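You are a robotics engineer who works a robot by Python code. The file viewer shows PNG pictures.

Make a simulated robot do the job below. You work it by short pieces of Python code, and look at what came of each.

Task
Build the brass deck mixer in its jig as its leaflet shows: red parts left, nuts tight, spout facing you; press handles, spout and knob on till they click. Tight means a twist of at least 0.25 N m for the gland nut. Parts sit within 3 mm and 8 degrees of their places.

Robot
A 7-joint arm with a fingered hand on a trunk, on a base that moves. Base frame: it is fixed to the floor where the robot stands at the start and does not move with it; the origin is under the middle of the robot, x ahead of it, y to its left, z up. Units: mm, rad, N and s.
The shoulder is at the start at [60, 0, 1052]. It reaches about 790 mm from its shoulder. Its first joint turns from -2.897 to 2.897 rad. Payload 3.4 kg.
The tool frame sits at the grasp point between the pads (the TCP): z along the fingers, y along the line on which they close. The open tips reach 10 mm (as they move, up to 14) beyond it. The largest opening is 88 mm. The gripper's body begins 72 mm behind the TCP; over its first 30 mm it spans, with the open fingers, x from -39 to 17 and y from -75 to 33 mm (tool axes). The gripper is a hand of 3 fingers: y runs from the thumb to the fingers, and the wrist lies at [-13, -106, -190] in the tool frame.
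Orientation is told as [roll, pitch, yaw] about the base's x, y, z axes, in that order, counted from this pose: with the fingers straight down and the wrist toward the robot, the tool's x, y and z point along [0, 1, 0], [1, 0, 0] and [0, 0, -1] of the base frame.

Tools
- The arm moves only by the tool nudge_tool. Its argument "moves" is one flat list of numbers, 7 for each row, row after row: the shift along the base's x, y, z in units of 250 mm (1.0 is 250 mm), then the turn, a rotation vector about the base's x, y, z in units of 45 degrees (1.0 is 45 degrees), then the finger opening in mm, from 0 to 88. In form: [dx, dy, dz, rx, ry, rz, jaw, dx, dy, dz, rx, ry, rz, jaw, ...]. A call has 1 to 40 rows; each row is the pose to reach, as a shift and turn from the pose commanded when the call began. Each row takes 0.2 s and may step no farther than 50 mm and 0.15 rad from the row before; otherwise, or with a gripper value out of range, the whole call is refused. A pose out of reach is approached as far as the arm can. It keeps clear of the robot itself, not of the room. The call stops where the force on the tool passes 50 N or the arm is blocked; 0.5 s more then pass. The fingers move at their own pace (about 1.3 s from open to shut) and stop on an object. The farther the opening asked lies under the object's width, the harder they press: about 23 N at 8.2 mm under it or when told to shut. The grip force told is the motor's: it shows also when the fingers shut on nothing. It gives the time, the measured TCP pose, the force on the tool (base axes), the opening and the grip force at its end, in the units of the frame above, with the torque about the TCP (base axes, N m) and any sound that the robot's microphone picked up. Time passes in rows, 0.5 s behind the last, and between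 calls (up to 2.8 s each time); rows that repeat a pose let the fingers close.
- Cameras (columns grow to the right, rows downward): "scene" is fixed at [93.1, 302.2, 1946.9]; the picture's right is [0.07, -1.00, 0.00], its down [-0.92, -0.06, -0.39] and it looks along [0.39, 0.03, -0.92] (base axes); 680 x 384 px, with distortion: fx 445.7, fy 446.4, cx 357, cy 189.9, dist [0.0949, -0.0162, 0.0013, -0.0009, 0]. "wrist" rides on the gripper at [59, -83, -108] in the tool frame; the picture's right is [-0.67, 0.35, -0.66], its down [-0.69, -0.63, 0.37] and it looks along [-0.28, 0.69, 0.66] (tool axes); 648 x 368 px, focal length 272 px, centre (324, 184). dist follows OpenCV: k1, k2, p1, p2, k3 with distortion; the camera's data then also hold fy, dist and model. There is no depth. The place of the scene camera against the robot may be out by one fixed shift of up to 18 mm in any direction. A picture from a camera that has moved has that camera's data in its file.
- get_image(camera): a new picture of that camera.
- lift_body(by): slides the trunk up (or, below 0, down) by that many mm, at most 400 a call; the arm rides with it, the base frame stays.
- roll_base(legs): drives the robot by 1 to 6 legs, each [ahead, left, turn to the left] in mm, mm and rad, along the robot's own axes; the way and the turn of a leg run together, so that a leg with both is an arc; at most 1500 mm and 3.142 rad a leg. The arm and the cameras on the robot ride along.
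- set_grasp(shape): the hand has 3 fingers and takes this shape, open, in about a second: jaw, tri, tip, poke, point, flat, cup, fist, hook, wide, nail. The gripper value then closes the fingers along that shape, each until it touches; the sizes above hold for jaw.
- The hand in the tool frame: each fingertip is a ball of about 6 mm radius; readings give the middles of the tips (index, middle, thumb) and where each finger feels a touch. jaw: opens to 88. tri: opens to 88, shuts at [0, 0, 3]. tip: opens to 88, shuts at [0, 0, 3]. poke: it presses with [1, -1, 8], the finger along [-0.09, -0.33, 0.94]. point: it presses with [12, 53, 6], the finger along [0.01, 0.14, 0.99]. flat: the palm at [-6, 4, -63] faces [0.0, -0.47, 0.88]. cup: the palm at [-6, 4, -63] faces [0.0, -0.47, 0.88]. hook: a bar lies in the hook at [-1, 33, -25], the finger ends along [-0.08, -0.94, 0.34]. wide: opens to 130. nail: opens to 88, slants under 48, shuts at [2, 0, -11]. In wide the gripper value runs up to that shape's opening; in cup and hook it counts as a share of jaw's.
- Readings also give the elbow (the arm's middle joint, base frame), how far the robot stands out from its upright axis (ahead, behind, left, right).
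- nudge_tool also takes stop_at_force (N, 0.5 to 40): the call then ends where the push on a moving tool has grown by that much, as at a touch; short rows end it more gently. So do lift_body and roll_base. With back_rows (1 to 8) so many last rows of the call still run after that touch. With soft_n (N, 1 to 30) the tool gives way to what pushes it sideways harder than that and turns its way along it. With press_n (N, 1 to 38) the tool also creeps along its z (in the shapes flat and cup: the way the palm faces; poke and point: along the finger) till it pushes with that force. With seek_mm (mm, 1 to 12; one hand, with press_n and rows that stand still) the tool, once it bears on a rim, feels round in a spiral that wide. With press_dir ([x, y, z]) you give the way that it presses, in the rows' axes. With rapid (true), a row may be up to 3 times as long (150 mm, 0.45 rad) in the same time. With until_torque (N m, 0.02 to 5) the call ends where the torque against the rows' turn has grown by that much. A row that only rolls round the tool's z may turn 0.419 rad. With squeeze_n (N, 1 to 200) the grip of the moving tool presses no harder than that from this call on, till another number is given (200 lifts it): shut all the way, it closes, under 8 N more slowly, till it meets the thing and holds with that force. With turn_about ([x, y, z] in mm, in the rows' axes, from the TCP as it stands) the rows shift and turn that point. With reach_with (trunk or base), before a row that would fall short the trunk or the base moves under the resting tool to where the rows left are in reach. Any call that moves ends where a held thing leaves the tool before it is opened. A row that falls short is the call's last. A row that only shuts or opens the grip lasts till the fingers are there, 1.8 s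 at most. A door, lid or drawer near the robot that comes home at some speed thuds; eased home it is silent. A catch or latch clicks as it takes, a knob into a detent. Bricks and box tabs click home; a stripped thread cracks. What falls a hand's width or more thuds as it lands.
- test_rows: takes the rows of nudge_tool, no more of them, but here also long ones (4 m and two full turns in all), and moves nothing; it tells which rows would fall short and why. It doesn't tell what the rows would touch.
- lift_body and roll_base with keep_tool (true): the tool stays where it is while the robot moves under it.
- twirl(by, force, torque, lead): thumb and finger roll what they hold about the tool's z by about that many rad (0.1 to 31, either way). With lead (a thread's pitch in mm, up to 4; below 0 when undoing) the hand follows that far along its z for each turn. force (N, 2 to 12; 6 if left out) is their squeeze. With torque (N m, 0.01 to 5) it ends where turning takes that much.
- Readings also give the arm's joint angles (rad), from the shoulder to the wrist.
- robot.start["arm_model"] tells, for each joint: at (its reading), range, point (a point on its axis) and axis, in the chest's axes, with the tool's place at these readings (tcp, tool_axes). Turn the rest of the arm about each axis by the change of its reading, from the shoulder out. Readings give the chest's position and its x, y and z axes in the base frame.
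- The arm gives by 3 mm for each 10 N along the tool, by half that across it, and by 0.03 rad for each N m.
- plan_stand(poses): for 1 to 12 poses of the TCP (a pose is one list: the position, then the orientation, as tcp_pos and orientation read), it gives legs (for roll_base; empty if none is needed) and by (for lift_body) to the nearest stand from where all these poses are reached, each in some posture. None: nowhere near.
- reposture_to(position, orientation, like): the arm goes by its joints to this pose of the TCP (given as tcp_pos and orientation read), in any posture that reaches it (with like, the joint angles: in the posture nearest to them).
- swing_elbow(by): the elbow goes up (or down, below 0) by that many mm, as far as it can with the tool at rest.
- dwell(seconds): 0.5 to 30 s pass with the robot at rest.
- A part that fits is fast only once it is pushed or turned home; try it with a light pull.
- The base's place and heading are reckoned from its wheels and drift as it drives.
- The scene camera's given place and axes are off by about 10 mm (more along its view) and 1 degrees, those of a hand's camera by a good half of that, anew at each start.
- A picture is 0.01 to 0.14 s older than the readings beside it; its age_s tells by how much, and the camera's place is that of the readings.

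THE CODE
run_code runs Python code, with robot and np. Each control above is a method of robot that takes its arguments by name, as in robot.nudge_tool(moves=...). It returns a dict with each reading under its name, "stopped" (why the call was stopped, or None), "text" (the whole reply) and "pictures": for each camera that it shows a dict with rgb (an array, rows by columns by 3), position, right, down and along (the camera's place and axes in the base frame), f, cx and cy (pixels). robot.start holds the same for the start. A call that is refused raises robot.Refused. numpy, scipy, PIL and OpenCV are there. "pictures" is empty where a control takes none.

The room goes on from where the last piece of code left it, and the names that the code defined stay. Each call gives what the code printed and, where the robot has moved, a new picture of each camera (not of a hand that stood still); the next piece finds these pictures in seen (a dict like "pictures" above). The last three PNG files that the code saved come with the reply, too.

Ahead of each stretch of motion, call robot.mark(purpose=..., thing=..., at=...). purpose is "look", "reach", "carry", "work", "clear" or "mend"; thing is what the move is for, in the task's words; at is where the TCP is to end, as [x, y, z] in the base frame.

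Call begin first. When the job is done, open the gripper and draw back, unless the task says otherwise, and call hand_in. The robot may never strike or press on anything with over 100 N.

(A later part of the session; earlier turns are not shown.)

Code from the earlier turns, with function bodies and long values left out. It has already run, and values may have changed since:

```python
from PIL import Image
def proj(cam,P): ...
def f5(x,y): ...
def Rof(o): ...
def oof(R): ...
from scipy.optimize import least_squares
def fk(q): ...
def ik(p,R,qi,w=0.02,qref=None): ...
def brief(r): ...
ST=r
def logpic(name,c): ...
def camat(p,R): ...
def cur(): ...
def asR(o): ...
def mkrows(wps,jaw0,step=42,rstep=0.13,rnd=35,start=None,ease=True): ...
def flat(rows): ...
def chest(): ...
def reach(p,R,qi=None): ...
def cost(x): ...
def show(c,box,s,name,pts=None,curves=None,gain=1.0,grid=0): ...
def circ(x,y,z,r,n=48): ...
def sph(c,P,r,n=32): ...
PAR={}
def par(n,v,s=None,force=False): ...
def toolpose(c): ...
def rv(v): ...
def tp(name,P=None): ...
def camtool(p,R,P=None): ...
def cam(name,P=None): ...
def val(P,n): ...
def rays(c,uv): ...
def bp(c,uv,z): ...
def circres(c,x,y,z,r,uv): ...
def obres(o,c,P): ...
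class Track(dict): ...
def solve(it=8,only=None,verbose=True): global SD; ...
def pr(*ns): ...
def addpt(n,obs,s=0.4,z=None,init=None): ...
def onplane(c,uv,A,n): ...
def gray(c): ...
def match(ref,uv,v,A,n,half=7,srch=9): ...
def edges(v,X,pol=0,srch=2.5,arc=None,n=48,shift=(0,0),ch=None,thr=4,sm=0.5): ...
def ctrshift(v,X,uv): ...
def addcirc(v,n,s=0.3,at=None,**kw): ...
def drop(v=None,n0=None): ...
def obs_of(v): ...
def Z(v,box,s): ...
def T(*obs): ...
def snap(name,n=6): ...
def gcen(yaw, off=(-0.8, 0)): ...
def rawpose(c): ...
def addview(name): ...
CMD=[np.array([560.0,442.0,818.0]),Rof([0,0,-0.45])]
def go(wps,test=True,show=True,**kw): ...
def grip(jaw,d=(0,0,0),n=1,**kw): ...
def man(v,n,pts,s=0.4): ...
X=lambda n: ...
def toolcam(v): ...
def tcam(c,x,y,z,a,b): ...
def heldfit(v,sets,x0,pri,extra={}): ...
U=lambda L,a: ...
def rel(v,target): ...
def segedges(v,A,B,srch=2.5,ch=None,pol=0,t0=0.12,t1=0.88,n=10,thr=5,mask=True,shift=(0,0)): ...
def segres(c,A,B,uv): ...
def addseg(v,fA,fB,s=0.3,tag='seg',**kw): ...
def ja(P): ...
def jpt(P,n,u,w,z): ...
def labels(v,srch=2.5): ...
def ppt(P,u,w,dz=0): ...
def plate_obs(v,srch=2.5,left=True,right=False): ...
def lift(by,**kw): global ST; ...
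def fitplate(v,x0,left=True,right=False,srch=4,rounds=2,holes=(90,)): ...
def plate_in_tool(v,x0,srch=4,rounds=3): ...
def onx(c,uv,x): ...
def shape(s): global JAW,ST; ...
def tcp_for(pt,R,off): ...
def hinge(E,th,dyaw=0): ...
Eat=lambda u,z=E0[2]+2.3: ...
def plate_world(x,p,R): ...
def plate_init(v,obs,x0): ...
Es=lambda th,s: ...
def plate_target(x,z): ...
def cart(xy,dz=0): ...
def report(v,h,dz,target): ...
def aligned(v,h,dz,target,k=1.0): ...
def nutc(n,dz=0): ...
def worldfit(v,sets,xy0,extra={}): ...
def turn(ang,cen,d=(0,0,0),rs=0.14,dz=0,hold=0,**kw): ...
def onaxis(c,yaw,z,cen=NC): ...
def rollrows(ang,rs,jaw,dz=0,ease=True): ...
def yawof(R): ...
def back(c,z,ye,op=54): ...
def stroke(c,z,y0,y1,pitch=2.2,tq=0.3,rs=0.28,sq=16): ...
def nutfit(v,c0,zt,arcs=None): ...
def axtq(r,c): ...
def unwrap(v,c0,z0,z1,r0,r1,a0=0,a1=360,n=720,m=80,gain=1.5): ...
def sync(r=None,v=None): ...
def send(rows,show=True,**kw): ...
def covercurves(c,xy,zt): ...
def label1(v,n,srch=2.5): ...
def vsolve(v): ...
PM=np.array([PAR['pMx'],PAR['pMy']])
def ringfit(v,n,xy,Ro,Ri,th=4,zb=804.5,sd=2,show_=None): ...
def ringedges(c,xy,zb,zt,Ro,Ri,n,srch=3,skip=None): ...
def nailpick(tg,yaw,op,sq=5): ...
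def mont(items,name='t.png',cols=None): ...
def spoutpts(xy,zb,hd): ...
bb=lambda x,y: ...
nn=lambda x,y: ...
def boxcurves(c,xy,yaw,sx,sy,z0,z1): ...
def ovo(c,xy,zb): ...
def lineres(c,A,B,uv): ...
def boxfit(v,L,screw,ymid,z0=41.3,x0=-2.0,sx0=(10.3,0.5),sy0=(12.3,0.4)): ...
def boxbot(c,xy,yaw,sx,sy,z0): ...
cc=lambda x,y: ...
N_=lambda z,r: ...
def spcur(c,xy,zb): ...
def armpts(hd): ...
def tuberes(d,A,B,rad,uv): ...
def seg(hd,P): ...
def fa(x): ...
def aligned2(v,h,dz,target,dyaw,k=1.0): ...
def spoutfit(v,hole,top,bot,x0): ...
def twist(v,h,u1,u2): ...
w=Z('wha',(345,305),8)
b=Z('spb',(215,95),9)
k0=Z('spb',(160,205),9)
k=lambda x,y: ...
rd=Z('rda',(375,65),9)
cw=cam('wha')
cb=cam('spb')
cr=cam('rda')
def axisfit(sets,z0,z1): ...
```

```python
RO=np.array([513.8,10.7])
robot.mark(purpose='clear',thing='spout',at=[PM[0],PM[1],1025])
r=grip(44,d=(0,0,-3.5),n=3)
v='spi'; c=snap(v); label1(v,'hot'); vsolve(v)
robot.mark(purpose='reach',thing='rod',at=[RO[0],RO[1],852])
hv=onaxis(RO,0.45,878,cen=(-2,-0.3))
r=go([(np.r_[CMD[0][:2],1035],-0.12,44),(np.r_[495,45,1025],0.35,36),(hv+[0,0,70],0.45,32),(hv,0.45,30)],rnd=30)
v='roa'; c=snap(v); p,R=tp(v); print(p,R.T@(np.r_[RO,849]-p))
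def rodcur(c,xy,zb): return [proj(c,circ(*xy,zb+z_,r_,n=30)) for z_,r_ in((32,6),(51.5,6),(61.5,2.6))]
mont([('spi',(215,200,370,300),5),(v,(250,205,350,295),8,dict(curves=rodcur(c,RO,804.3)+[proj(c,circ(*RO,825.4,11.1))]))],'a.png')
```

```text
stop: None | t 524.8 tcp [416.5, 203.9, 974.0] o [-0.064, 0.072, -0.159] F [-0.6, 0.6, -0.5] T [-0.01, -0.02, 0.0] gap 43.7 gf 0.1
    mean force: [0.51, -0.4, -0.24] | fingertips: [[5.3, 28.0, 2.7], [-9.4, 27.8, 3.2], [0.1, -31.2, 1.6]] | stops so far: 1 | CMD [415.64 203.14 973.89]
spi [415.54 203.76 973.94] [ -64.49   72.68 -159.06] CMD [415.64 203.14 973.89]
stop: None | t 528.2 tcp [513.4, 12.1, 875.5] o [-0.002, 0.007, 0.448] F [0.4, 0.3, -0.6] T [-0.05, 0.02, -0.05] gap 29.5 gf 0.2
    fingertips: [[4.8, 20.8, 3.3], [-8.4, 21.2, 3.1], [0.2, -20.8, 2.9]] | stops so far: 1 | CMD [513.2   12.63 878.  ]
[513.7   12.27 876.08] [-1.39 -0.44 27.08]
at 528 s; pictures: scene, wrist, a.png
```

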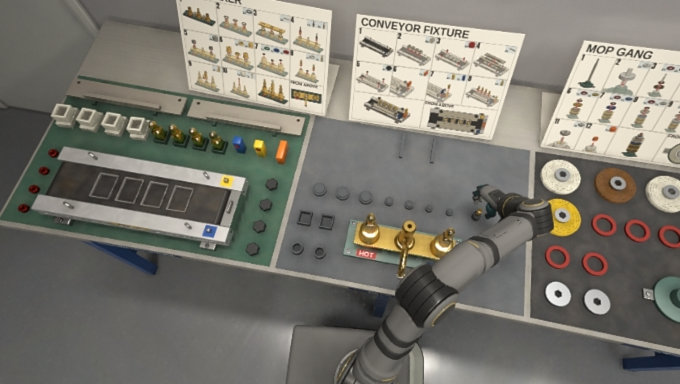

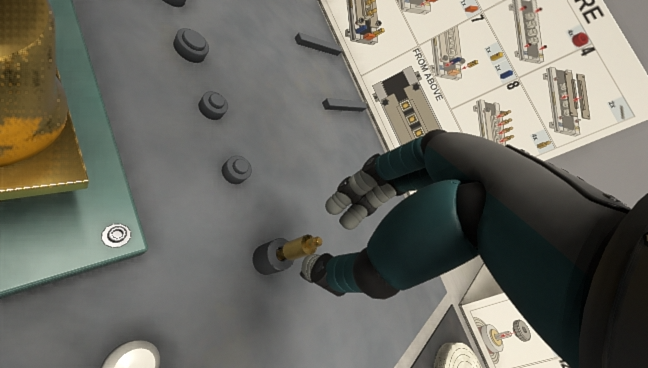

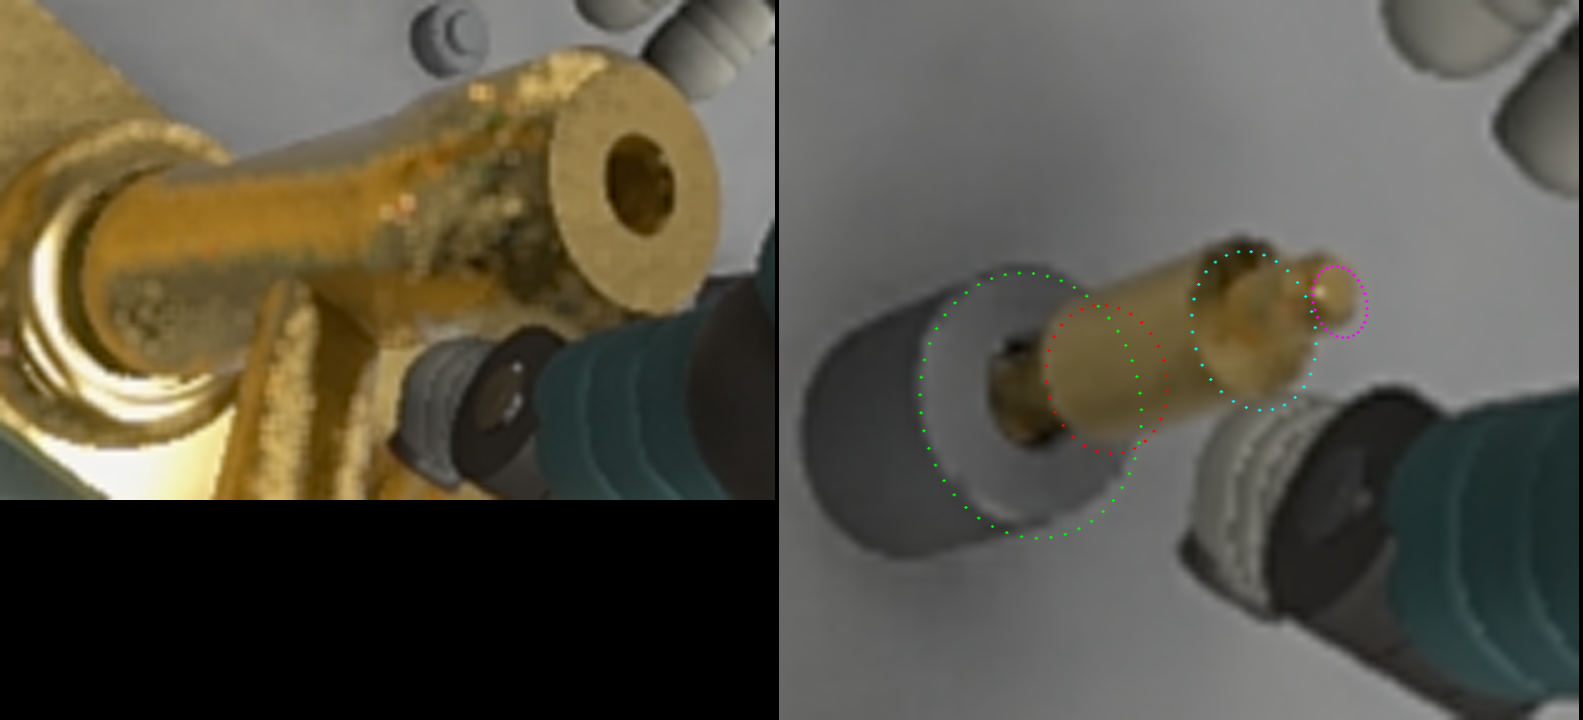

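```python
c=cam('roa')
print(tp('roa'), ST['tcp_pos'], ST['orientation'])
p,R=tp('roa')
show(c,(0,0,648,368),2,'t0.png',curves=rodcur(c,RO,804.5),gain=1.2,grid=50)
uv=proj(c,np.array([[*RO,850.]]))[0]; print(uv)
b=(int(uv[0])-50,int(uv[1])-45,int(uv[0])+50,int(uv[1])+55)
show(c,b,9,'t1.png',curves=rodcur(c,RO,804.5),gain=1.2,grid=10)
sc=robot.get_image(camera='scene')
Image.fromarray(sc['pictures']['scene']['rgb']).resize((1360,768),Image.BICUBIC).save('t2.png')
```

```text
(array([513.7 ,  12.27, 876.08]), array([[-0.43,  0.9 , -0.  ],
       [ 0.9 ,  0.43, -0.  ],
       [-0.  , -0.01, -1.  ]])) [513.4, 12.1, 875.5] [-0.002, 0.007, 0.448]
[303.28 247.63]
at 528 s; pictures: t0.png, t1.png, t2.png
```

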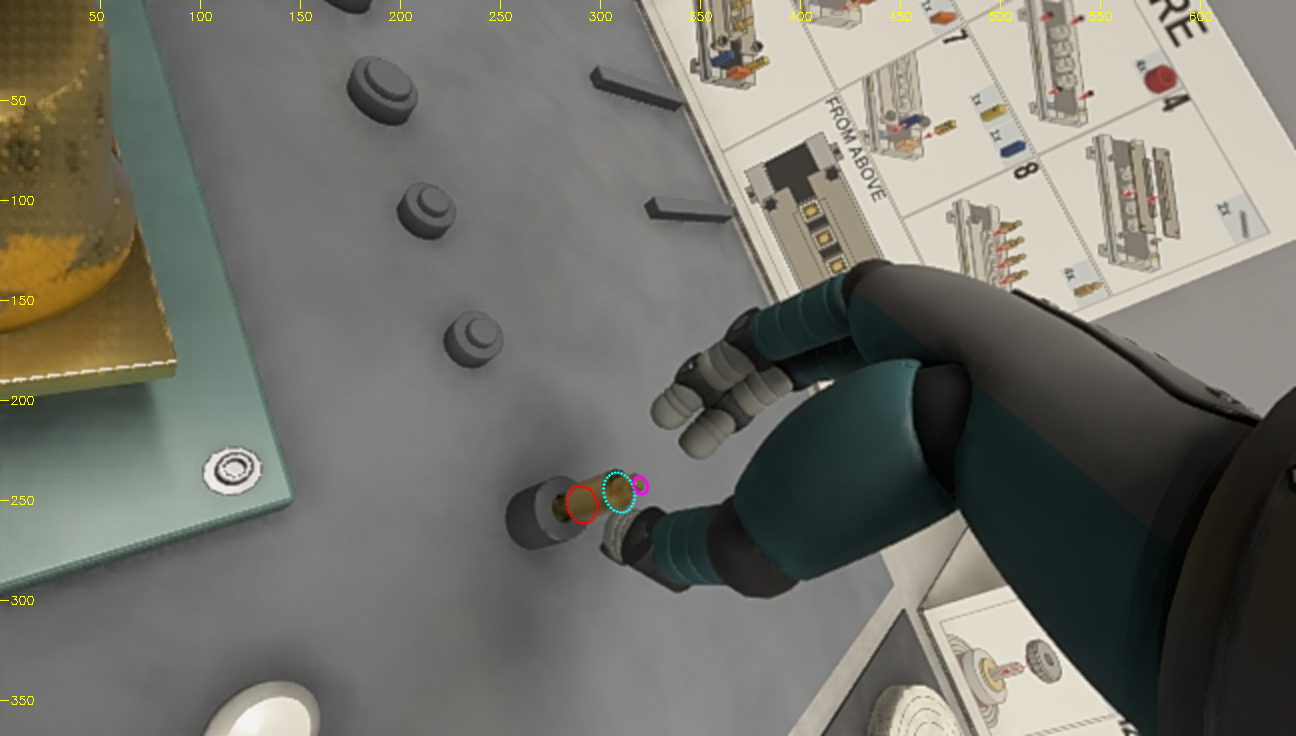

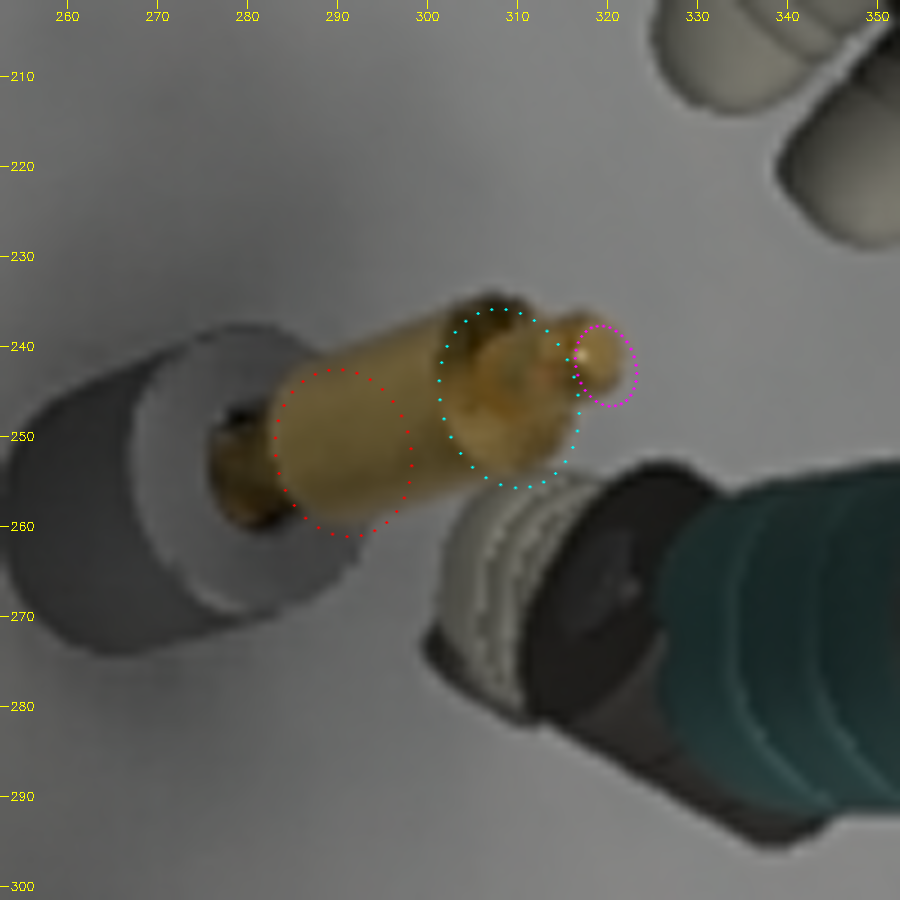

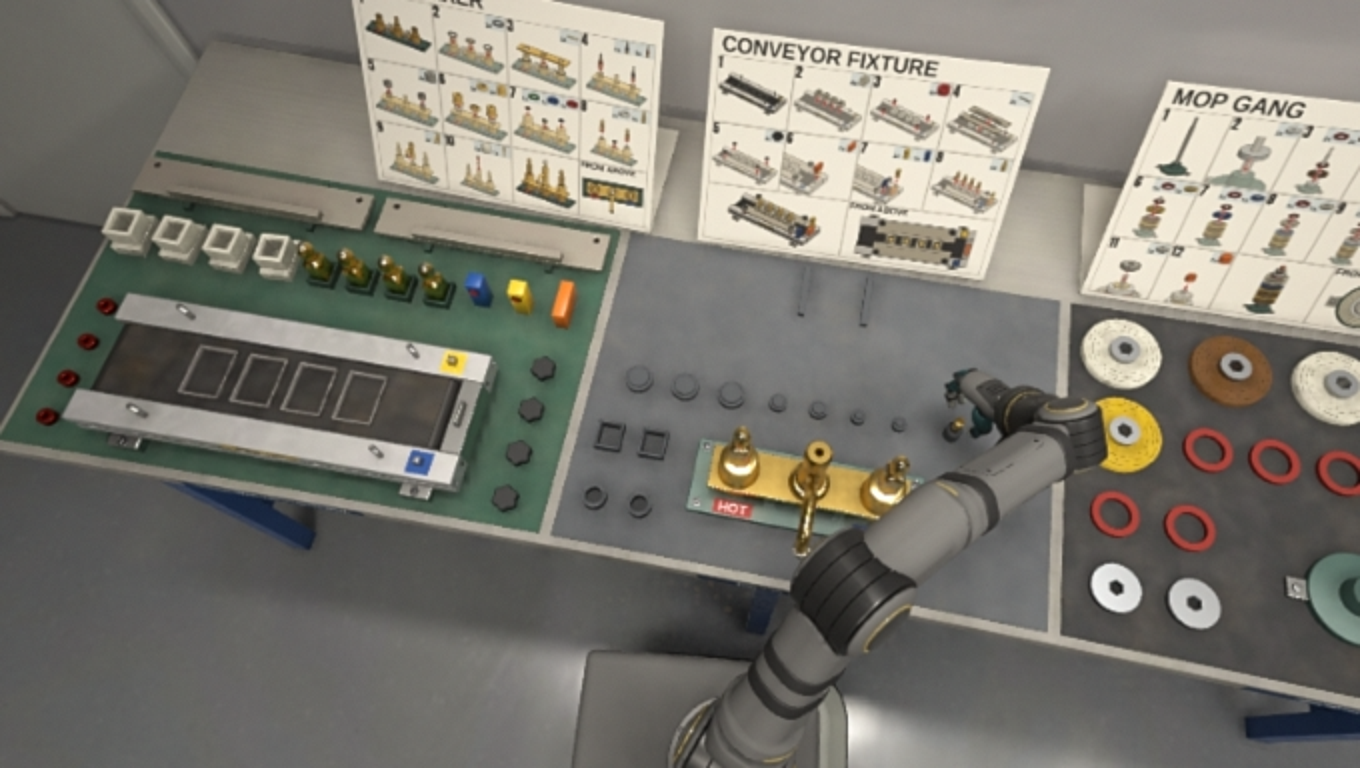

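```python
p,R=tp('roa')
tgt=p+R@np.array([1.9,0.5,0]); tgt[2]=851.5
robot.mark(purpose='reach',thing='brass rod',at=[float(x) for x in tgt])
sync(v='roa')
r=go([(rel('roa',tgt),0.45,24)],step=8,stop_at_force=5)
c=snap('rob')
print(tp('rob'))
uv=proj(c,np.array([[*RO,846.]]))[0]
b=(int(uv[0])-55,int(uv[1])-50,int(uv[0])+55,int(uv[1])+50)
show(c,b,8,'t1.png',curves=rodcur(c,RO,804.5),gain=1.2,grid=10)
```

```text
stop: None | t 529.9 tcp [515.0, 15.3, 852.7] o [0.001, -0.005, 0.449] F [-0.8, 0.5, 0.9] T [0.01, -0.02, -0.02] gap 24.9 gf 0.0
    fingertips: [[5.2, 18.3, 3.4], [-8.6, 17.8, 3.2], [0.5, -18.2, 1.9]] | stops so far: 1 | CMD [513.18  14.11 851.21]
(array([514.29,  15.51, 851.69]), array([[-0.43,  0.9 ,  0.  ],
       [ 0.9 ,  0.43,  0.  ],
       [ 0.  ,  0.01, -1.  ]]))
at 530 s; pictures: scene, wrist, t1.png
```

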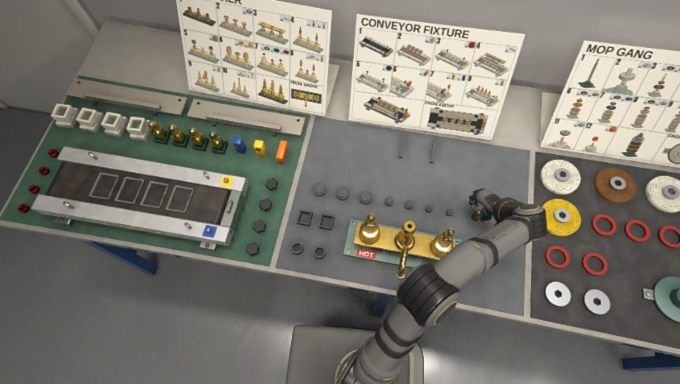

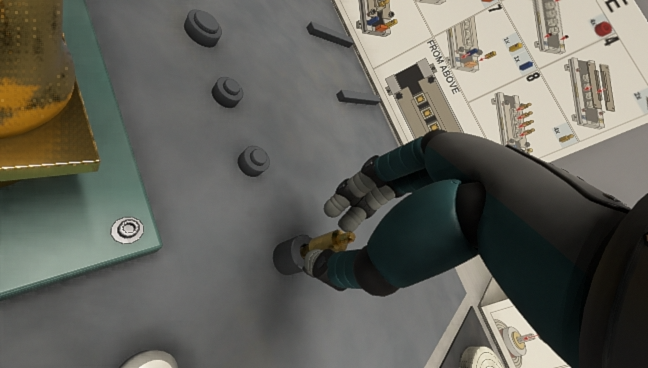

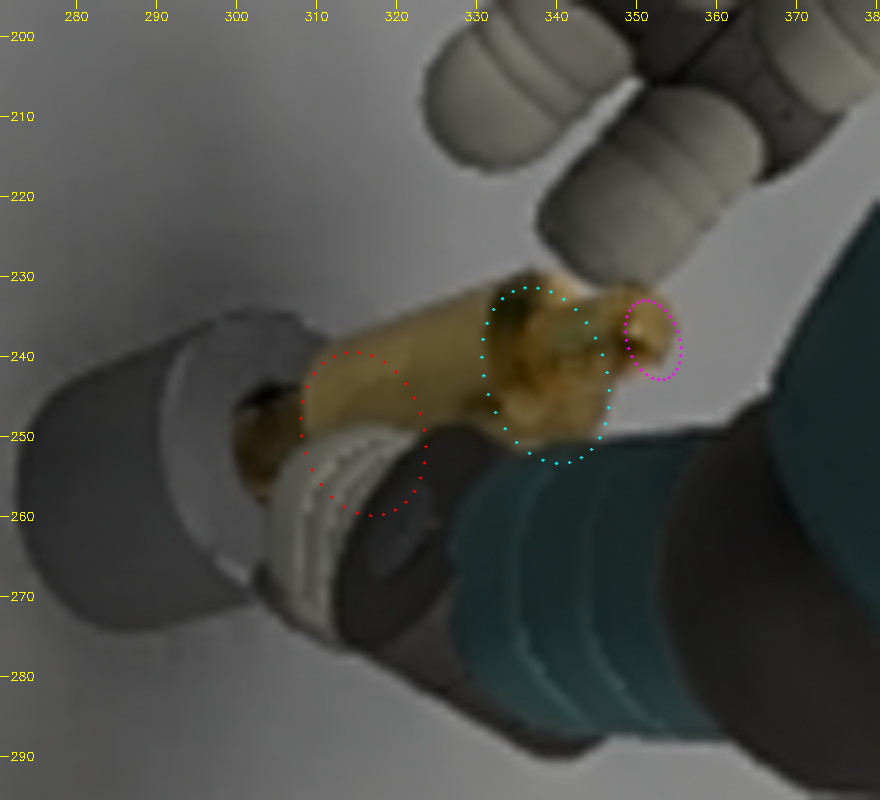

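```python
print(b)
c=cam('rob'); p,R=tp('rob')
def UU(l,b,s): return (np.array(l,float)+0.5)/s-0.5+[b[0],b[1]]
hold_=UU([(250,308),(205,322),(175,365),(162,420),(168,470),(190,525),(232,572),(300,318)],b,8)
thick=UU([(540,271),(500,278),(608,390),(590,432)],b,8)
bot=UU([(322,343),(303,375),(299,410)],b,8)
x,cu=worldfit('rob',[(825.4,11.1,hold_),(836.5,6.0,bot),(856,6.0,thick)],RO)
print('tool',R.T@(np.r_[x[:2],848]-p))
show(c,b,8,'t1.png',curves=cu,gain=1.2,grid=10)
```

```text
(271, 196, 381, 296)
world [514.84  11.73] {} sd [0.15 0.09] chi 24.0
tool [-3.65 -1.17  3.69]
at 530 s; pictures: t1.png
```

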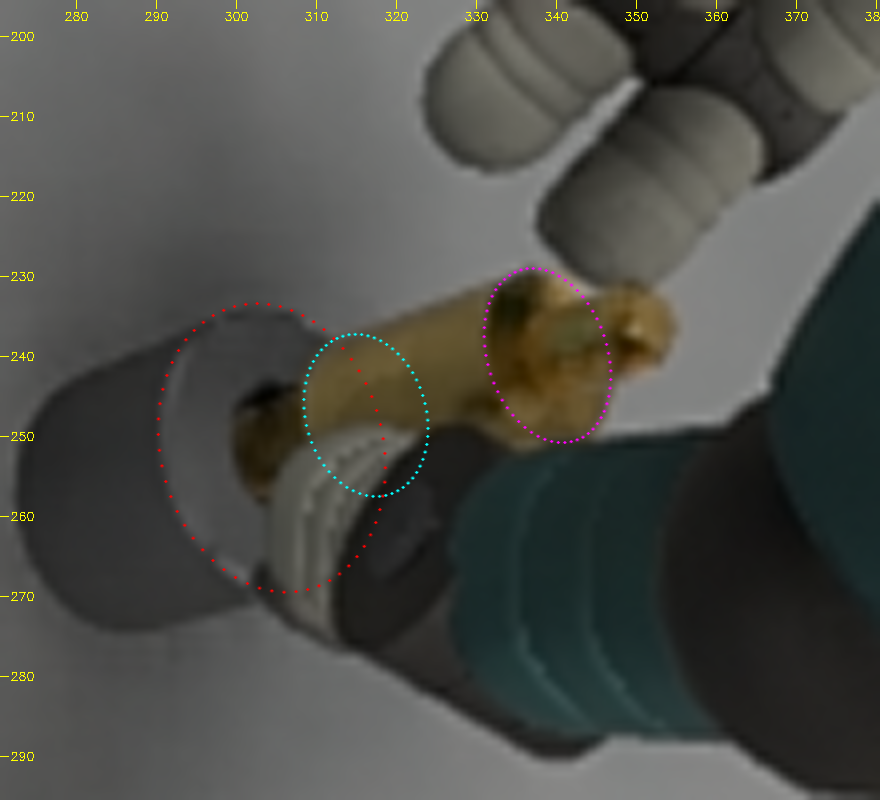

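```python
d=R@np.array([-1.7,-0.7,0]); d[2]=0
robot.mark(purpose='reach',thing='brass rod',at=[float(x) for x in p+d])
r=send(np.array([np.r_[d/250,0,0,0,20],np.r_[d/250,0,0,0,0],np.r_[d/250,0,0,0,0]]),squeeze_n=8)
print(r['text'][:900])
c=snap('roc'); show(c,b,8,'t1.png',curves=cu,gain=1.2,grid=10)
```

```text
stop: None | t 531.9 tcp [513.7, 13.2, 851.5] o [0.001, -0.005, 0.449] F [-0.3, 0.6, 1.0] T [-0.02, 0.0, 0.0] gap 5.1 gf 5.7
    mean force: [-0.19, 0.05, -0.03] | fingertips: [[5.0, 3.7, 1.5], [-9.8, 9.5, 3.4], [0.5, -7.8, 1.8]] | touch: [[0.0, 1.7, 2.2], [-7.8, 6.4, 2.5], [-2.2, -3.6, 2.4]] | stops so far: 1 | CMD [513.28  12.28 851.21]
time_s: 531.9
tcp_pos: [513.7, 13.2, 851.5]
orientation: [0.001, -0.005, 0.449]
wrist_force: [-0.3, 0.6, 1.0]
mean force: [-0.19, 0.05, -0.03]
ft_torque: [-0.02, 0.0, 0.0]
finger_gap: 5.1
finger_force: 5.7
shape: jaw
fingertips: [[5.0, 3.7, 1.5], [-9.8, 9.5, 3.4], [0.5, -7.8, 1.8]]
touch: [[0.0, 1.7, 2.2], [-7.8, 6.4, 2.5], [-2.2, -3.6, 2.4]]
joint angles: [0.503, 0.6, -0.365, 1.461, 0.956, 1.091, -1.695]
elbow: [231.7, 181.4, 1145.2]
joints allow a turn about the tool's z of: [3.142, -1.047]
trunk travel left (down, up): [-422.0, 168.0]
robot x, y, heading: [29.6, 276.4, 0.002]
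stands out: [531.0, 249.0, 255.0, 371.0]
chest position: [28.3, 276.9, 949.5]
chest axes: [[1.0, -0.0001, 0.0003], [0.0001, 1.0, -0.0001], [-0.0003, 0.0001, 1.0]]
stops so far: 1
at 532 s; pictures: scene, wrist, t1.png
```

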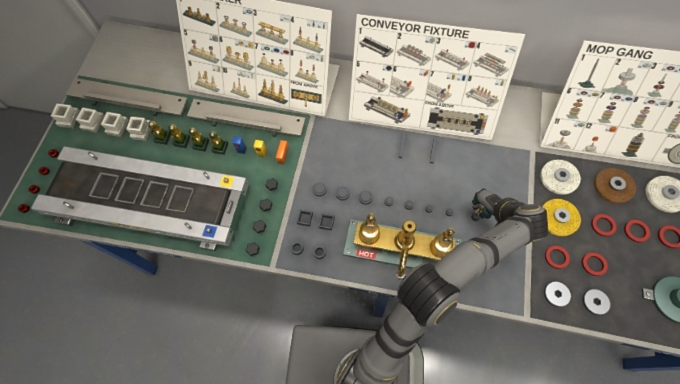

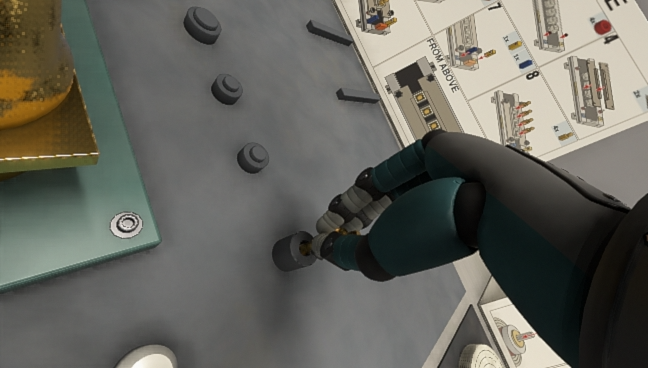

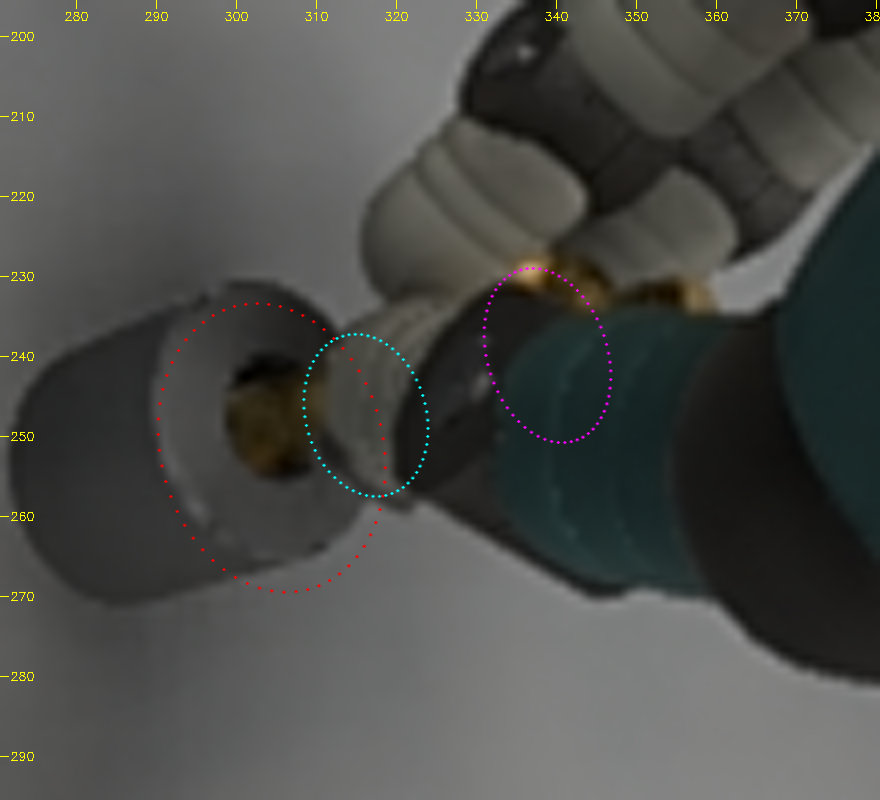

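```python
t=CMD[0]+[0,0,45]
robot.mark(purpose='carry',thing='brass rod',at=[float(x) for x in t])
r=go([(t,CMD[1],0)],step=10)
c=snap('rod'); b=(265,196,375,296); show(c,b,8,'t1.png',gain=1.3,grid=10)
```

```text
stop: None | t 533.5 tcp [513.3, 14.2, 896.6] o [0.001, -0.005, 0.449] F [-0.4, 1.1, -0.1] T [0.01, 0.0, -0.05] gap 4.5 gf 8.5
    fingertips: [[5.4, 2.4, 1.5], [-8.4, 10.6, 3.9], [0.4, -7.2, 1.6]] | touch: [[1.1, 1.3, 1.4], [-6.9, 7.9, 3.0], [-0.7, -2.9, 2.2]] | stops so far: 1 | CMD [513.28  12.28 896.21]
at 534 s; pictures: scene, wrist, t1.png
```

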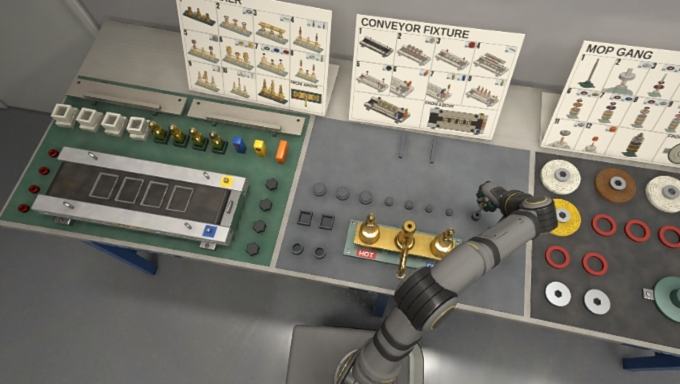

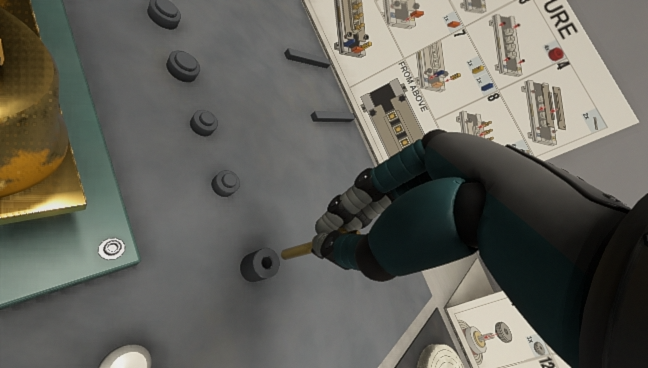

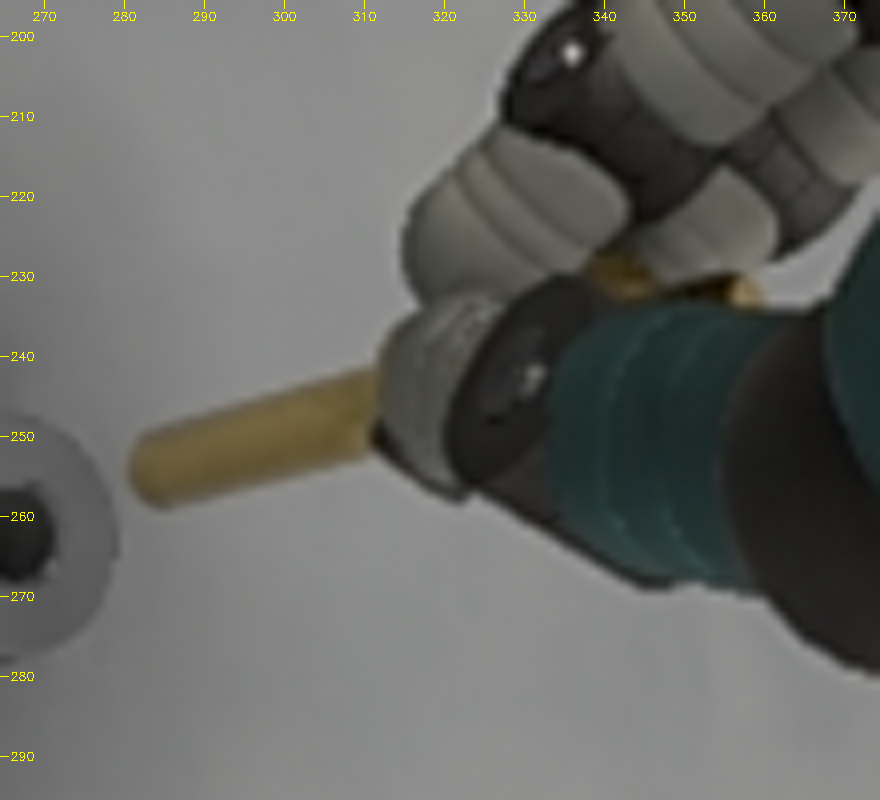

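```python
c2=snap('rod2')
print(robot.dwell.__doc__ if hasattr(robot.dwell,'__doc__') else '')
def edgepts(c,P0,P1,n=8,w=3.0,ch=(1,0,-1)):
    """subpixel edges across a line from P0 to P1 (px)"""
    from scipy.ndimage import map_coordinates
    im=(c['fl'] if 'fl' in c else c['rgb'].astype(float))@np.array(ch,float)
    P0=np.array(P0,float);P1=np.array(P1,float);t=(P1-P0)/np.linalg.norm(P1-P0);nn=np.array([-t[1],t[0]]);out=[]
    for a in np.linspace(0,1,n):
        q=P0+a*(P1-P0); s=np.arange(-w,w+.01,.1); v=np.mean([map_coordinates(im,[(q[1]+k*t[1]+s*nn[1]),(q[0]+k*t[0]+s*nn[0])],order=3) for k in (-.7,0,.7)],0)
        g=np.abs(np.gradient(v)); i=g.argmax(); lo=max(0,i-8);hi=min(len(s),i+9); out.append(q+nn*(s[lo:hi]@g[lo:hi]**2)/(g[lo:hi]**2).sum())
    return np.array(out)
def rodfit(v,up,lo,end,cen=(-4.3,1.5),L=47.0,ch=(1,0,-1)):
    c=cam(v); d=toolcam(v)
    e1=edgepts(c,*up,ch=ch); e2=edgepts(c,*lo,ch=ch); e3=edgepts(c,*end,n=3,ch=ch)
    def f(x):
        A=np.array([x[0],x[1],2.5]); B=np.array([x[2],x[3],x[4]]); ax=(B-A)/np.linalg.norm(B-A)
        r1=tuberes(d,A,B,x[5],np.vstack([e1,e2]))/0.25
        u=np.cross(ax,[0,1,0.]);u/=np.linalg.norm(u);w=np.cross(ax,u);th=np.linspace(0,2*np.pi,240)
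        ring=proj(d,B+(x[5]-0.2)*(np.outer(np.cos(th),u)+np.outer(np.sin(th),w)))
        a2=proj(d,np.array([A,B])); t2=(a2[1]-a2[0]);t2/=np.linalg.norm(t2)
        r2=[((ring@t2).max()-(e3@t2).max())/0.3]
        return np.r_[r1,r2,(x[:2]-cen)/0.7,(x[4]-L)/0.8,(x[5]-3.2)/0.4]
    s=least_squares(f,[*cen,-2,0,L,3.2],diff_step=1e-3); x=s.x; sd=np.sqrt(np.diag(np.linalg.inv(s.jac.T@s.jac)))
    A=np.array([x[0],x[1],2.5]); B=x[2:5]; print(v,'grip',A,'foot',B,'r',x[5],'tilt',((B-A)/np.linalg.norm(B-A))[:2],'sd',sd,'chi',2*s.cost)
    return A,B,np.vstack([e1,e2,e3])
for v in ('rod','rod2'):
    A,B,e=rodfit(v,[(286,248.3),(307,242.5)],[(288,258.3),(307,253.7)],[(280.6,252.5),(280.9,255.5)])
show(c2,b,8,'t1.png',gain=1.3,grid=10,pts=e)
```

```text
None
rod grip [-4.69  1.13  2.5 ] foot [-1.31 -0.83 47.04] r 3.041001689610707 tilt [ 0.08 -0.04] sd [0.5  0.57 0.41 0.52 0.8  0.06] chi 3.054192836472842
rod2 grip [-4.72  1.1   2.5 ] foot [-1.23 -0.86 47.04] r 3.0360202507093415 tilt [ 0.08 -0.04] sd [0.5  0.57 0.41 0.52 0.8  0.06] chi 3.213363880693489
at 534 s; pictures: t1.png
```

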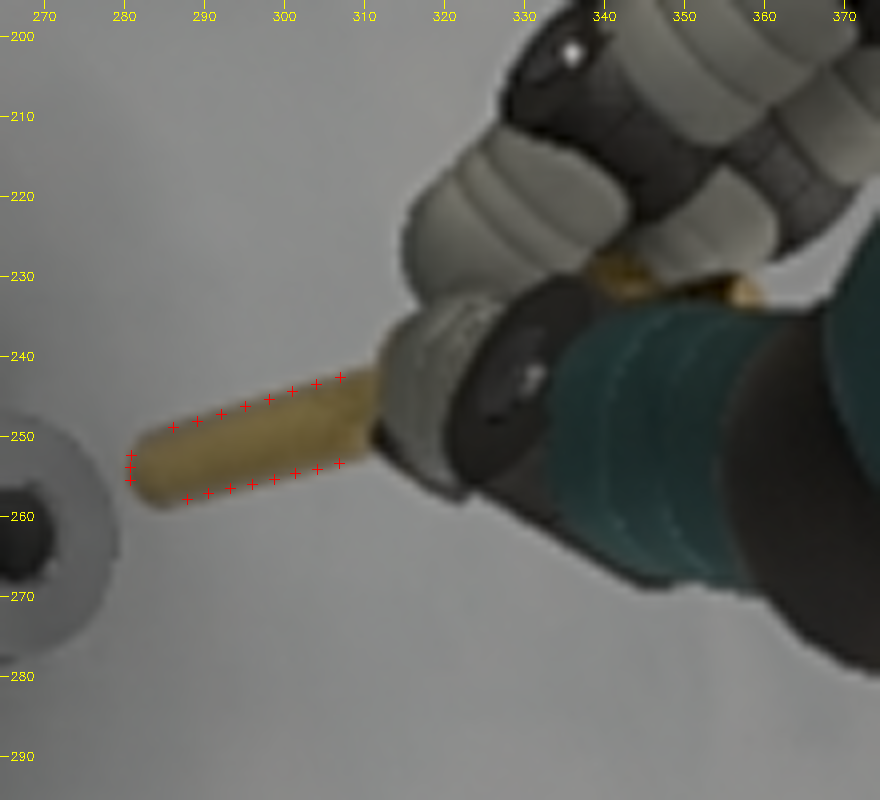

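```python
A,B,e=rodfit('rod2',[(286,248.3),(307,242.5)],[(288,258.3),(307,253.7)],[(280.6,252.5),(280.9,255.5)])
def uprightR(A,B,yaw):
    R0=asR(yaw); ax=R0@((B-A)/np.linalg.norm(B-A)); w=np.cross(ax,[0,0,-1.]); w*=np.arcsin(np.linalg.norm(w))/np.linalg.norm(w)
    return rv(w)@R0
SH=np.array([414.7,202.2])
Ru=uprightR(A,B,0.2); tg=np.r_[SH,994.0]-Ru@B; print(tg,oof(Ru))
robot.mark(purpose='carry',thing='brass rod',at=[float(x) for x in tg])
r=go([(np.array([505,35,1040.]),uprightR(A,B,0.4),0),(tg+[8,-20,18],Ru,0),(tg,Ru,0)],step=30)
c=snap('roe'); show(c,b,8,'t1.png',gain=1.3,grid=10,curves=[proj(c,circ(*SH,982.2,5.55,n=40)),proj(c,circ(*SH,982.2,13.35,n=60))])
show(c,(0,0,648,368),2,'t0.png',gain=1.2,grid=50)
```

```text
rod2 grip [-4.72  1.1   2.5 ] foot [-1.23 -0.86 47.04] r 3.0360202507093415 tilt [ 0.08 -0.04] sd [0.5  0.57 0.41 0.52 0.8  0.06] chi 3.213363880693489
[ 412.55  206.77 1040.79] [-0.08 -0.04  0.2 ]
stop: None | t 537.0 tcp [412.8, 207.5, 1042.1] o [-0.076, -0.051, 0.207] F [-0.6, -1.0, -0.5] T [0.01, -0.02, 0.04] gap 4.4 gf 8.2
    fingertips: [[4.3, 1.0, 0.4], [-9.3, 9.2, 3.3], [-0.6, -7.8, 1.8]] | touch: [-, [-7.8, 7.0, 3.2], [-1.4, -4.5, 2.4]] | stops so far: 1 | CMD [ 412.55  206.77 1040.79]
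at 537 s; pictures: scene, wrist, t1.png, t0.png
```

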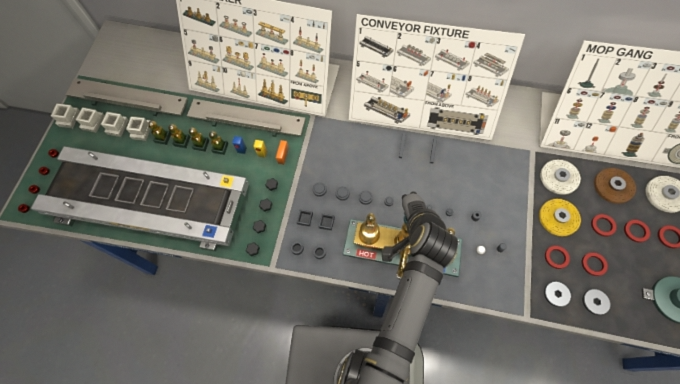

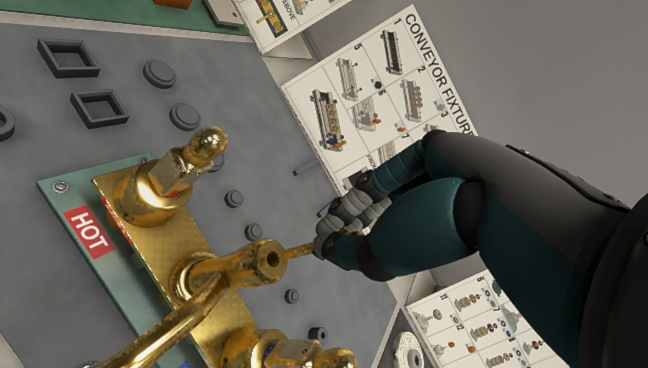

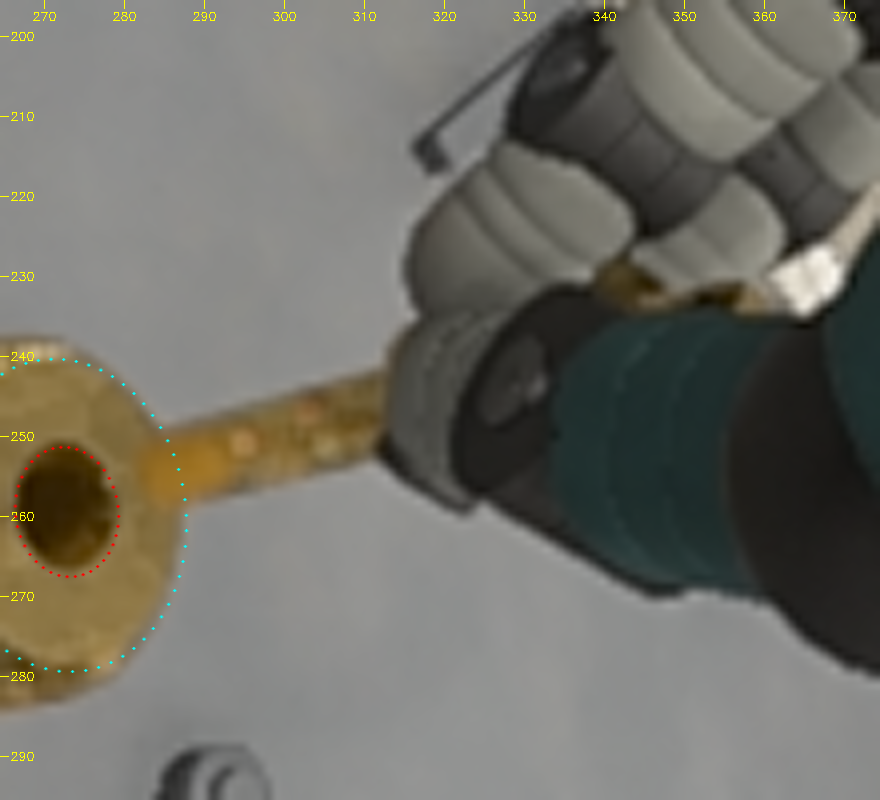

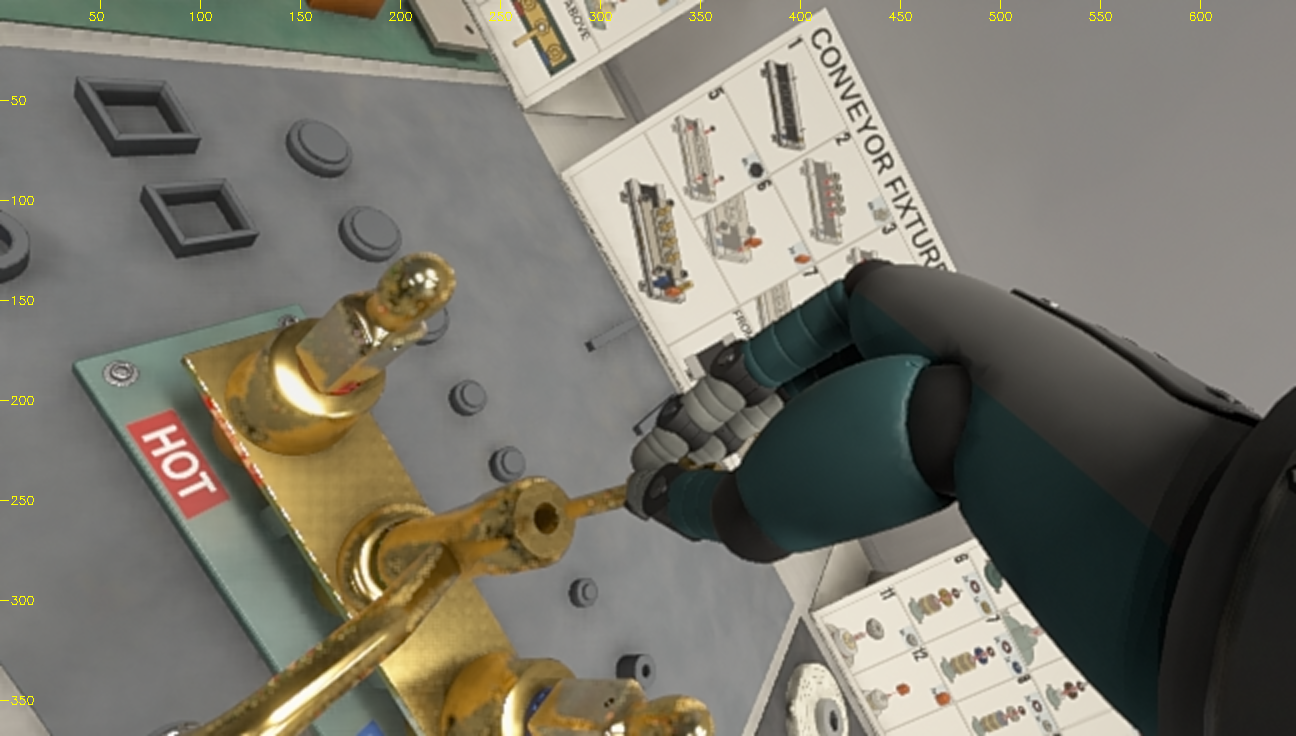

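```python
b2=(250,230,320,290)
c=cam('roe'); show(c,b2,13,'t1.png',gain=1.1,grid=10)
A,B,e=rodfit('roe',[(289,247.7),(309,242.5)],[(291,257.6),(309,253.5)],[(282.2,252.5),(282.3,255.5)],cen=(-5.0,0.7))
p,R=tp('roe'); print('foot',p+R@B,'grip',p+R@A)
# hole edge
th=np.linspace(0,2*np.pi,16,endpoint=False); cc=np.array([272.6,258.8]); pts=[]
from scipy.ndimage import map_coordinates
im=c['fl'].sum(2) if 'fl' in c else c['rgb'].astype(float).sum(2)
for a in th:
    s=np.arange(4,10,.1); u=np.array([np.cos(a),np.sin(a)]); v=map_coordinates(im,[cc[1]+s*u[1],cc[0]+s*u[0]],order=3); g=np.gradient(v); i=g.argmax(); pts.append(cc+s[i]*u)
pts=np.array(pts)
x,cu=worldfit('roe',[(982.2,'r',pts)],SH,extra={'r':(5.55,1)})
show(c,b2,13,'t2.png',gain=1.1,grid=10,pts=np.vstack([e,pts]),curves=cu)
```

```text
roe grip [-4.84  0.75  2.5 ] foot [-2.21 -0.31 47.04] r 2.891404031146732 tilt [ 0.06 -0.02] sd [0.5  0.57 0.42 0.52 0.8  0.06] chi 11.403734269589247
foot [415.67 202.62 995.4 ] grip [ 414.34  203.16 1040.01]
world [414.91 202.66] {'r': 5.39} sd [0.14 0.14 0.1 ] chi 4.0
at 537 s; pictures: t1.png, t2.png
```

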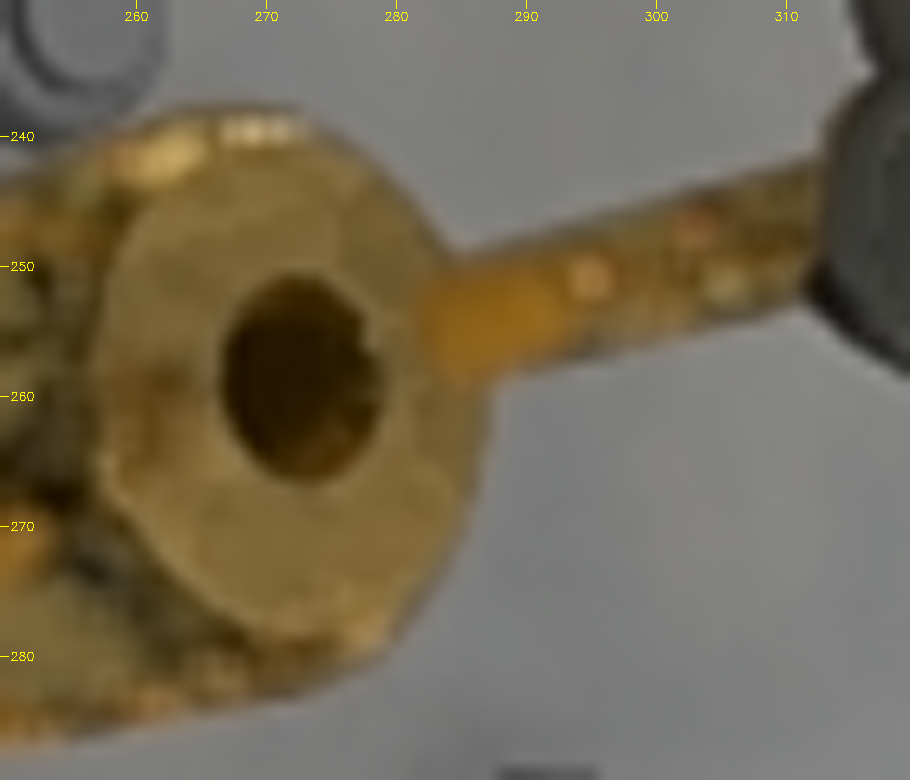

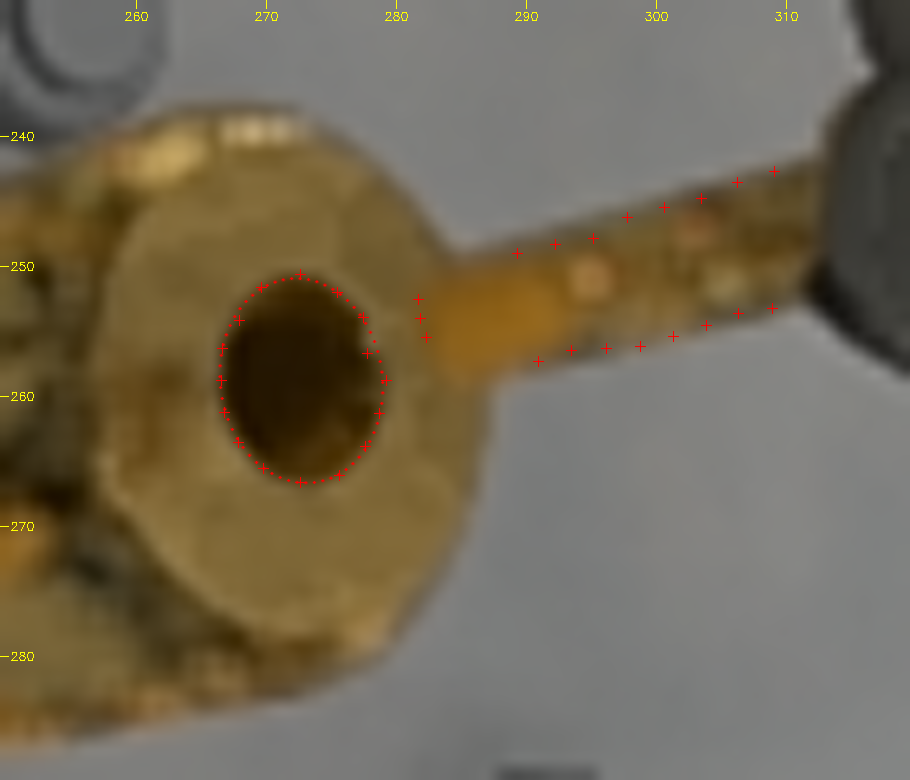

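```python
t1=CMD[0]+[-0.5,0,-10]; t2=CMD[0]+[0,-0.2,-40]; t3=CMD[0]+[0,-0.2,-47.5]
robot.mark(purpose='carry',thing='brass rod',at=[float(x) for x in t3])
r1=mkrows([(t1,CMD[1],0),(t2,CMD[1],0)],0,start=CMD,step=5)
last=r1[-1].copy(); rows=[*r1]
for k in range(1,5):
    q=last.copy(); q[2]-=k*1.9/250; rows.append(q)
r=send(np.array(rows),stop_at_force=2.0)
print(r['text'][:400])
c=snap('rof'); show(c,b,8,'t1.png',gain=1.3,grid=10)
```

```text
stop: stopped in row 14: the force on the tool changed by as much as was asked; the commanded pose now lies on the row's line, as far along as the tool got | t 540.5 tcp [412.9, 208.1, 997.4] o [-0.076, -0.051, 0.207] F [-0.6, 0.9, 1.3] T [-0.01, 0.0, 0.03] gap 4.4 gf 7.8
    fingertips: [[4.3, 1.0, 0.4], [-9.3, 9.2, 3.3], [0.5, -7.4, 2.0]] | touch: [-, [-7.7, 7.1, 2.8], [-0.7, -3.7, 2.2]] | stops so far: 1 | CMD [412.55 206.57 997.41]
time_s: 540.5
tcp_pos: [412.9, 208.1, 997.4]
orientation: [-0.076, -0.051, 0.207]
wrist_force: [-0.6, 0.9, 1.3]
ft_torque: [-0.01, 0.0, 0.03]
finger_gap: 4.4
finger_force: 7.8
shape: jaw
fingertips: [[4.3, 1.0, 0.4], [-9.3, 9.2, 3.3], [0.5, -7.4, 2.0]]
touch: [-, [-7.7, 7.1, 2.8], [-0.7, -3.7, 2.2]]
joint angles: [0.218, -0.454, -0.141, 2.182, 0.335, 0.803, -0.754]
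elbow: [6.8, 291.2, 1197.7]
join
at 540 s; pictures: scene, wrist, t1.png
```

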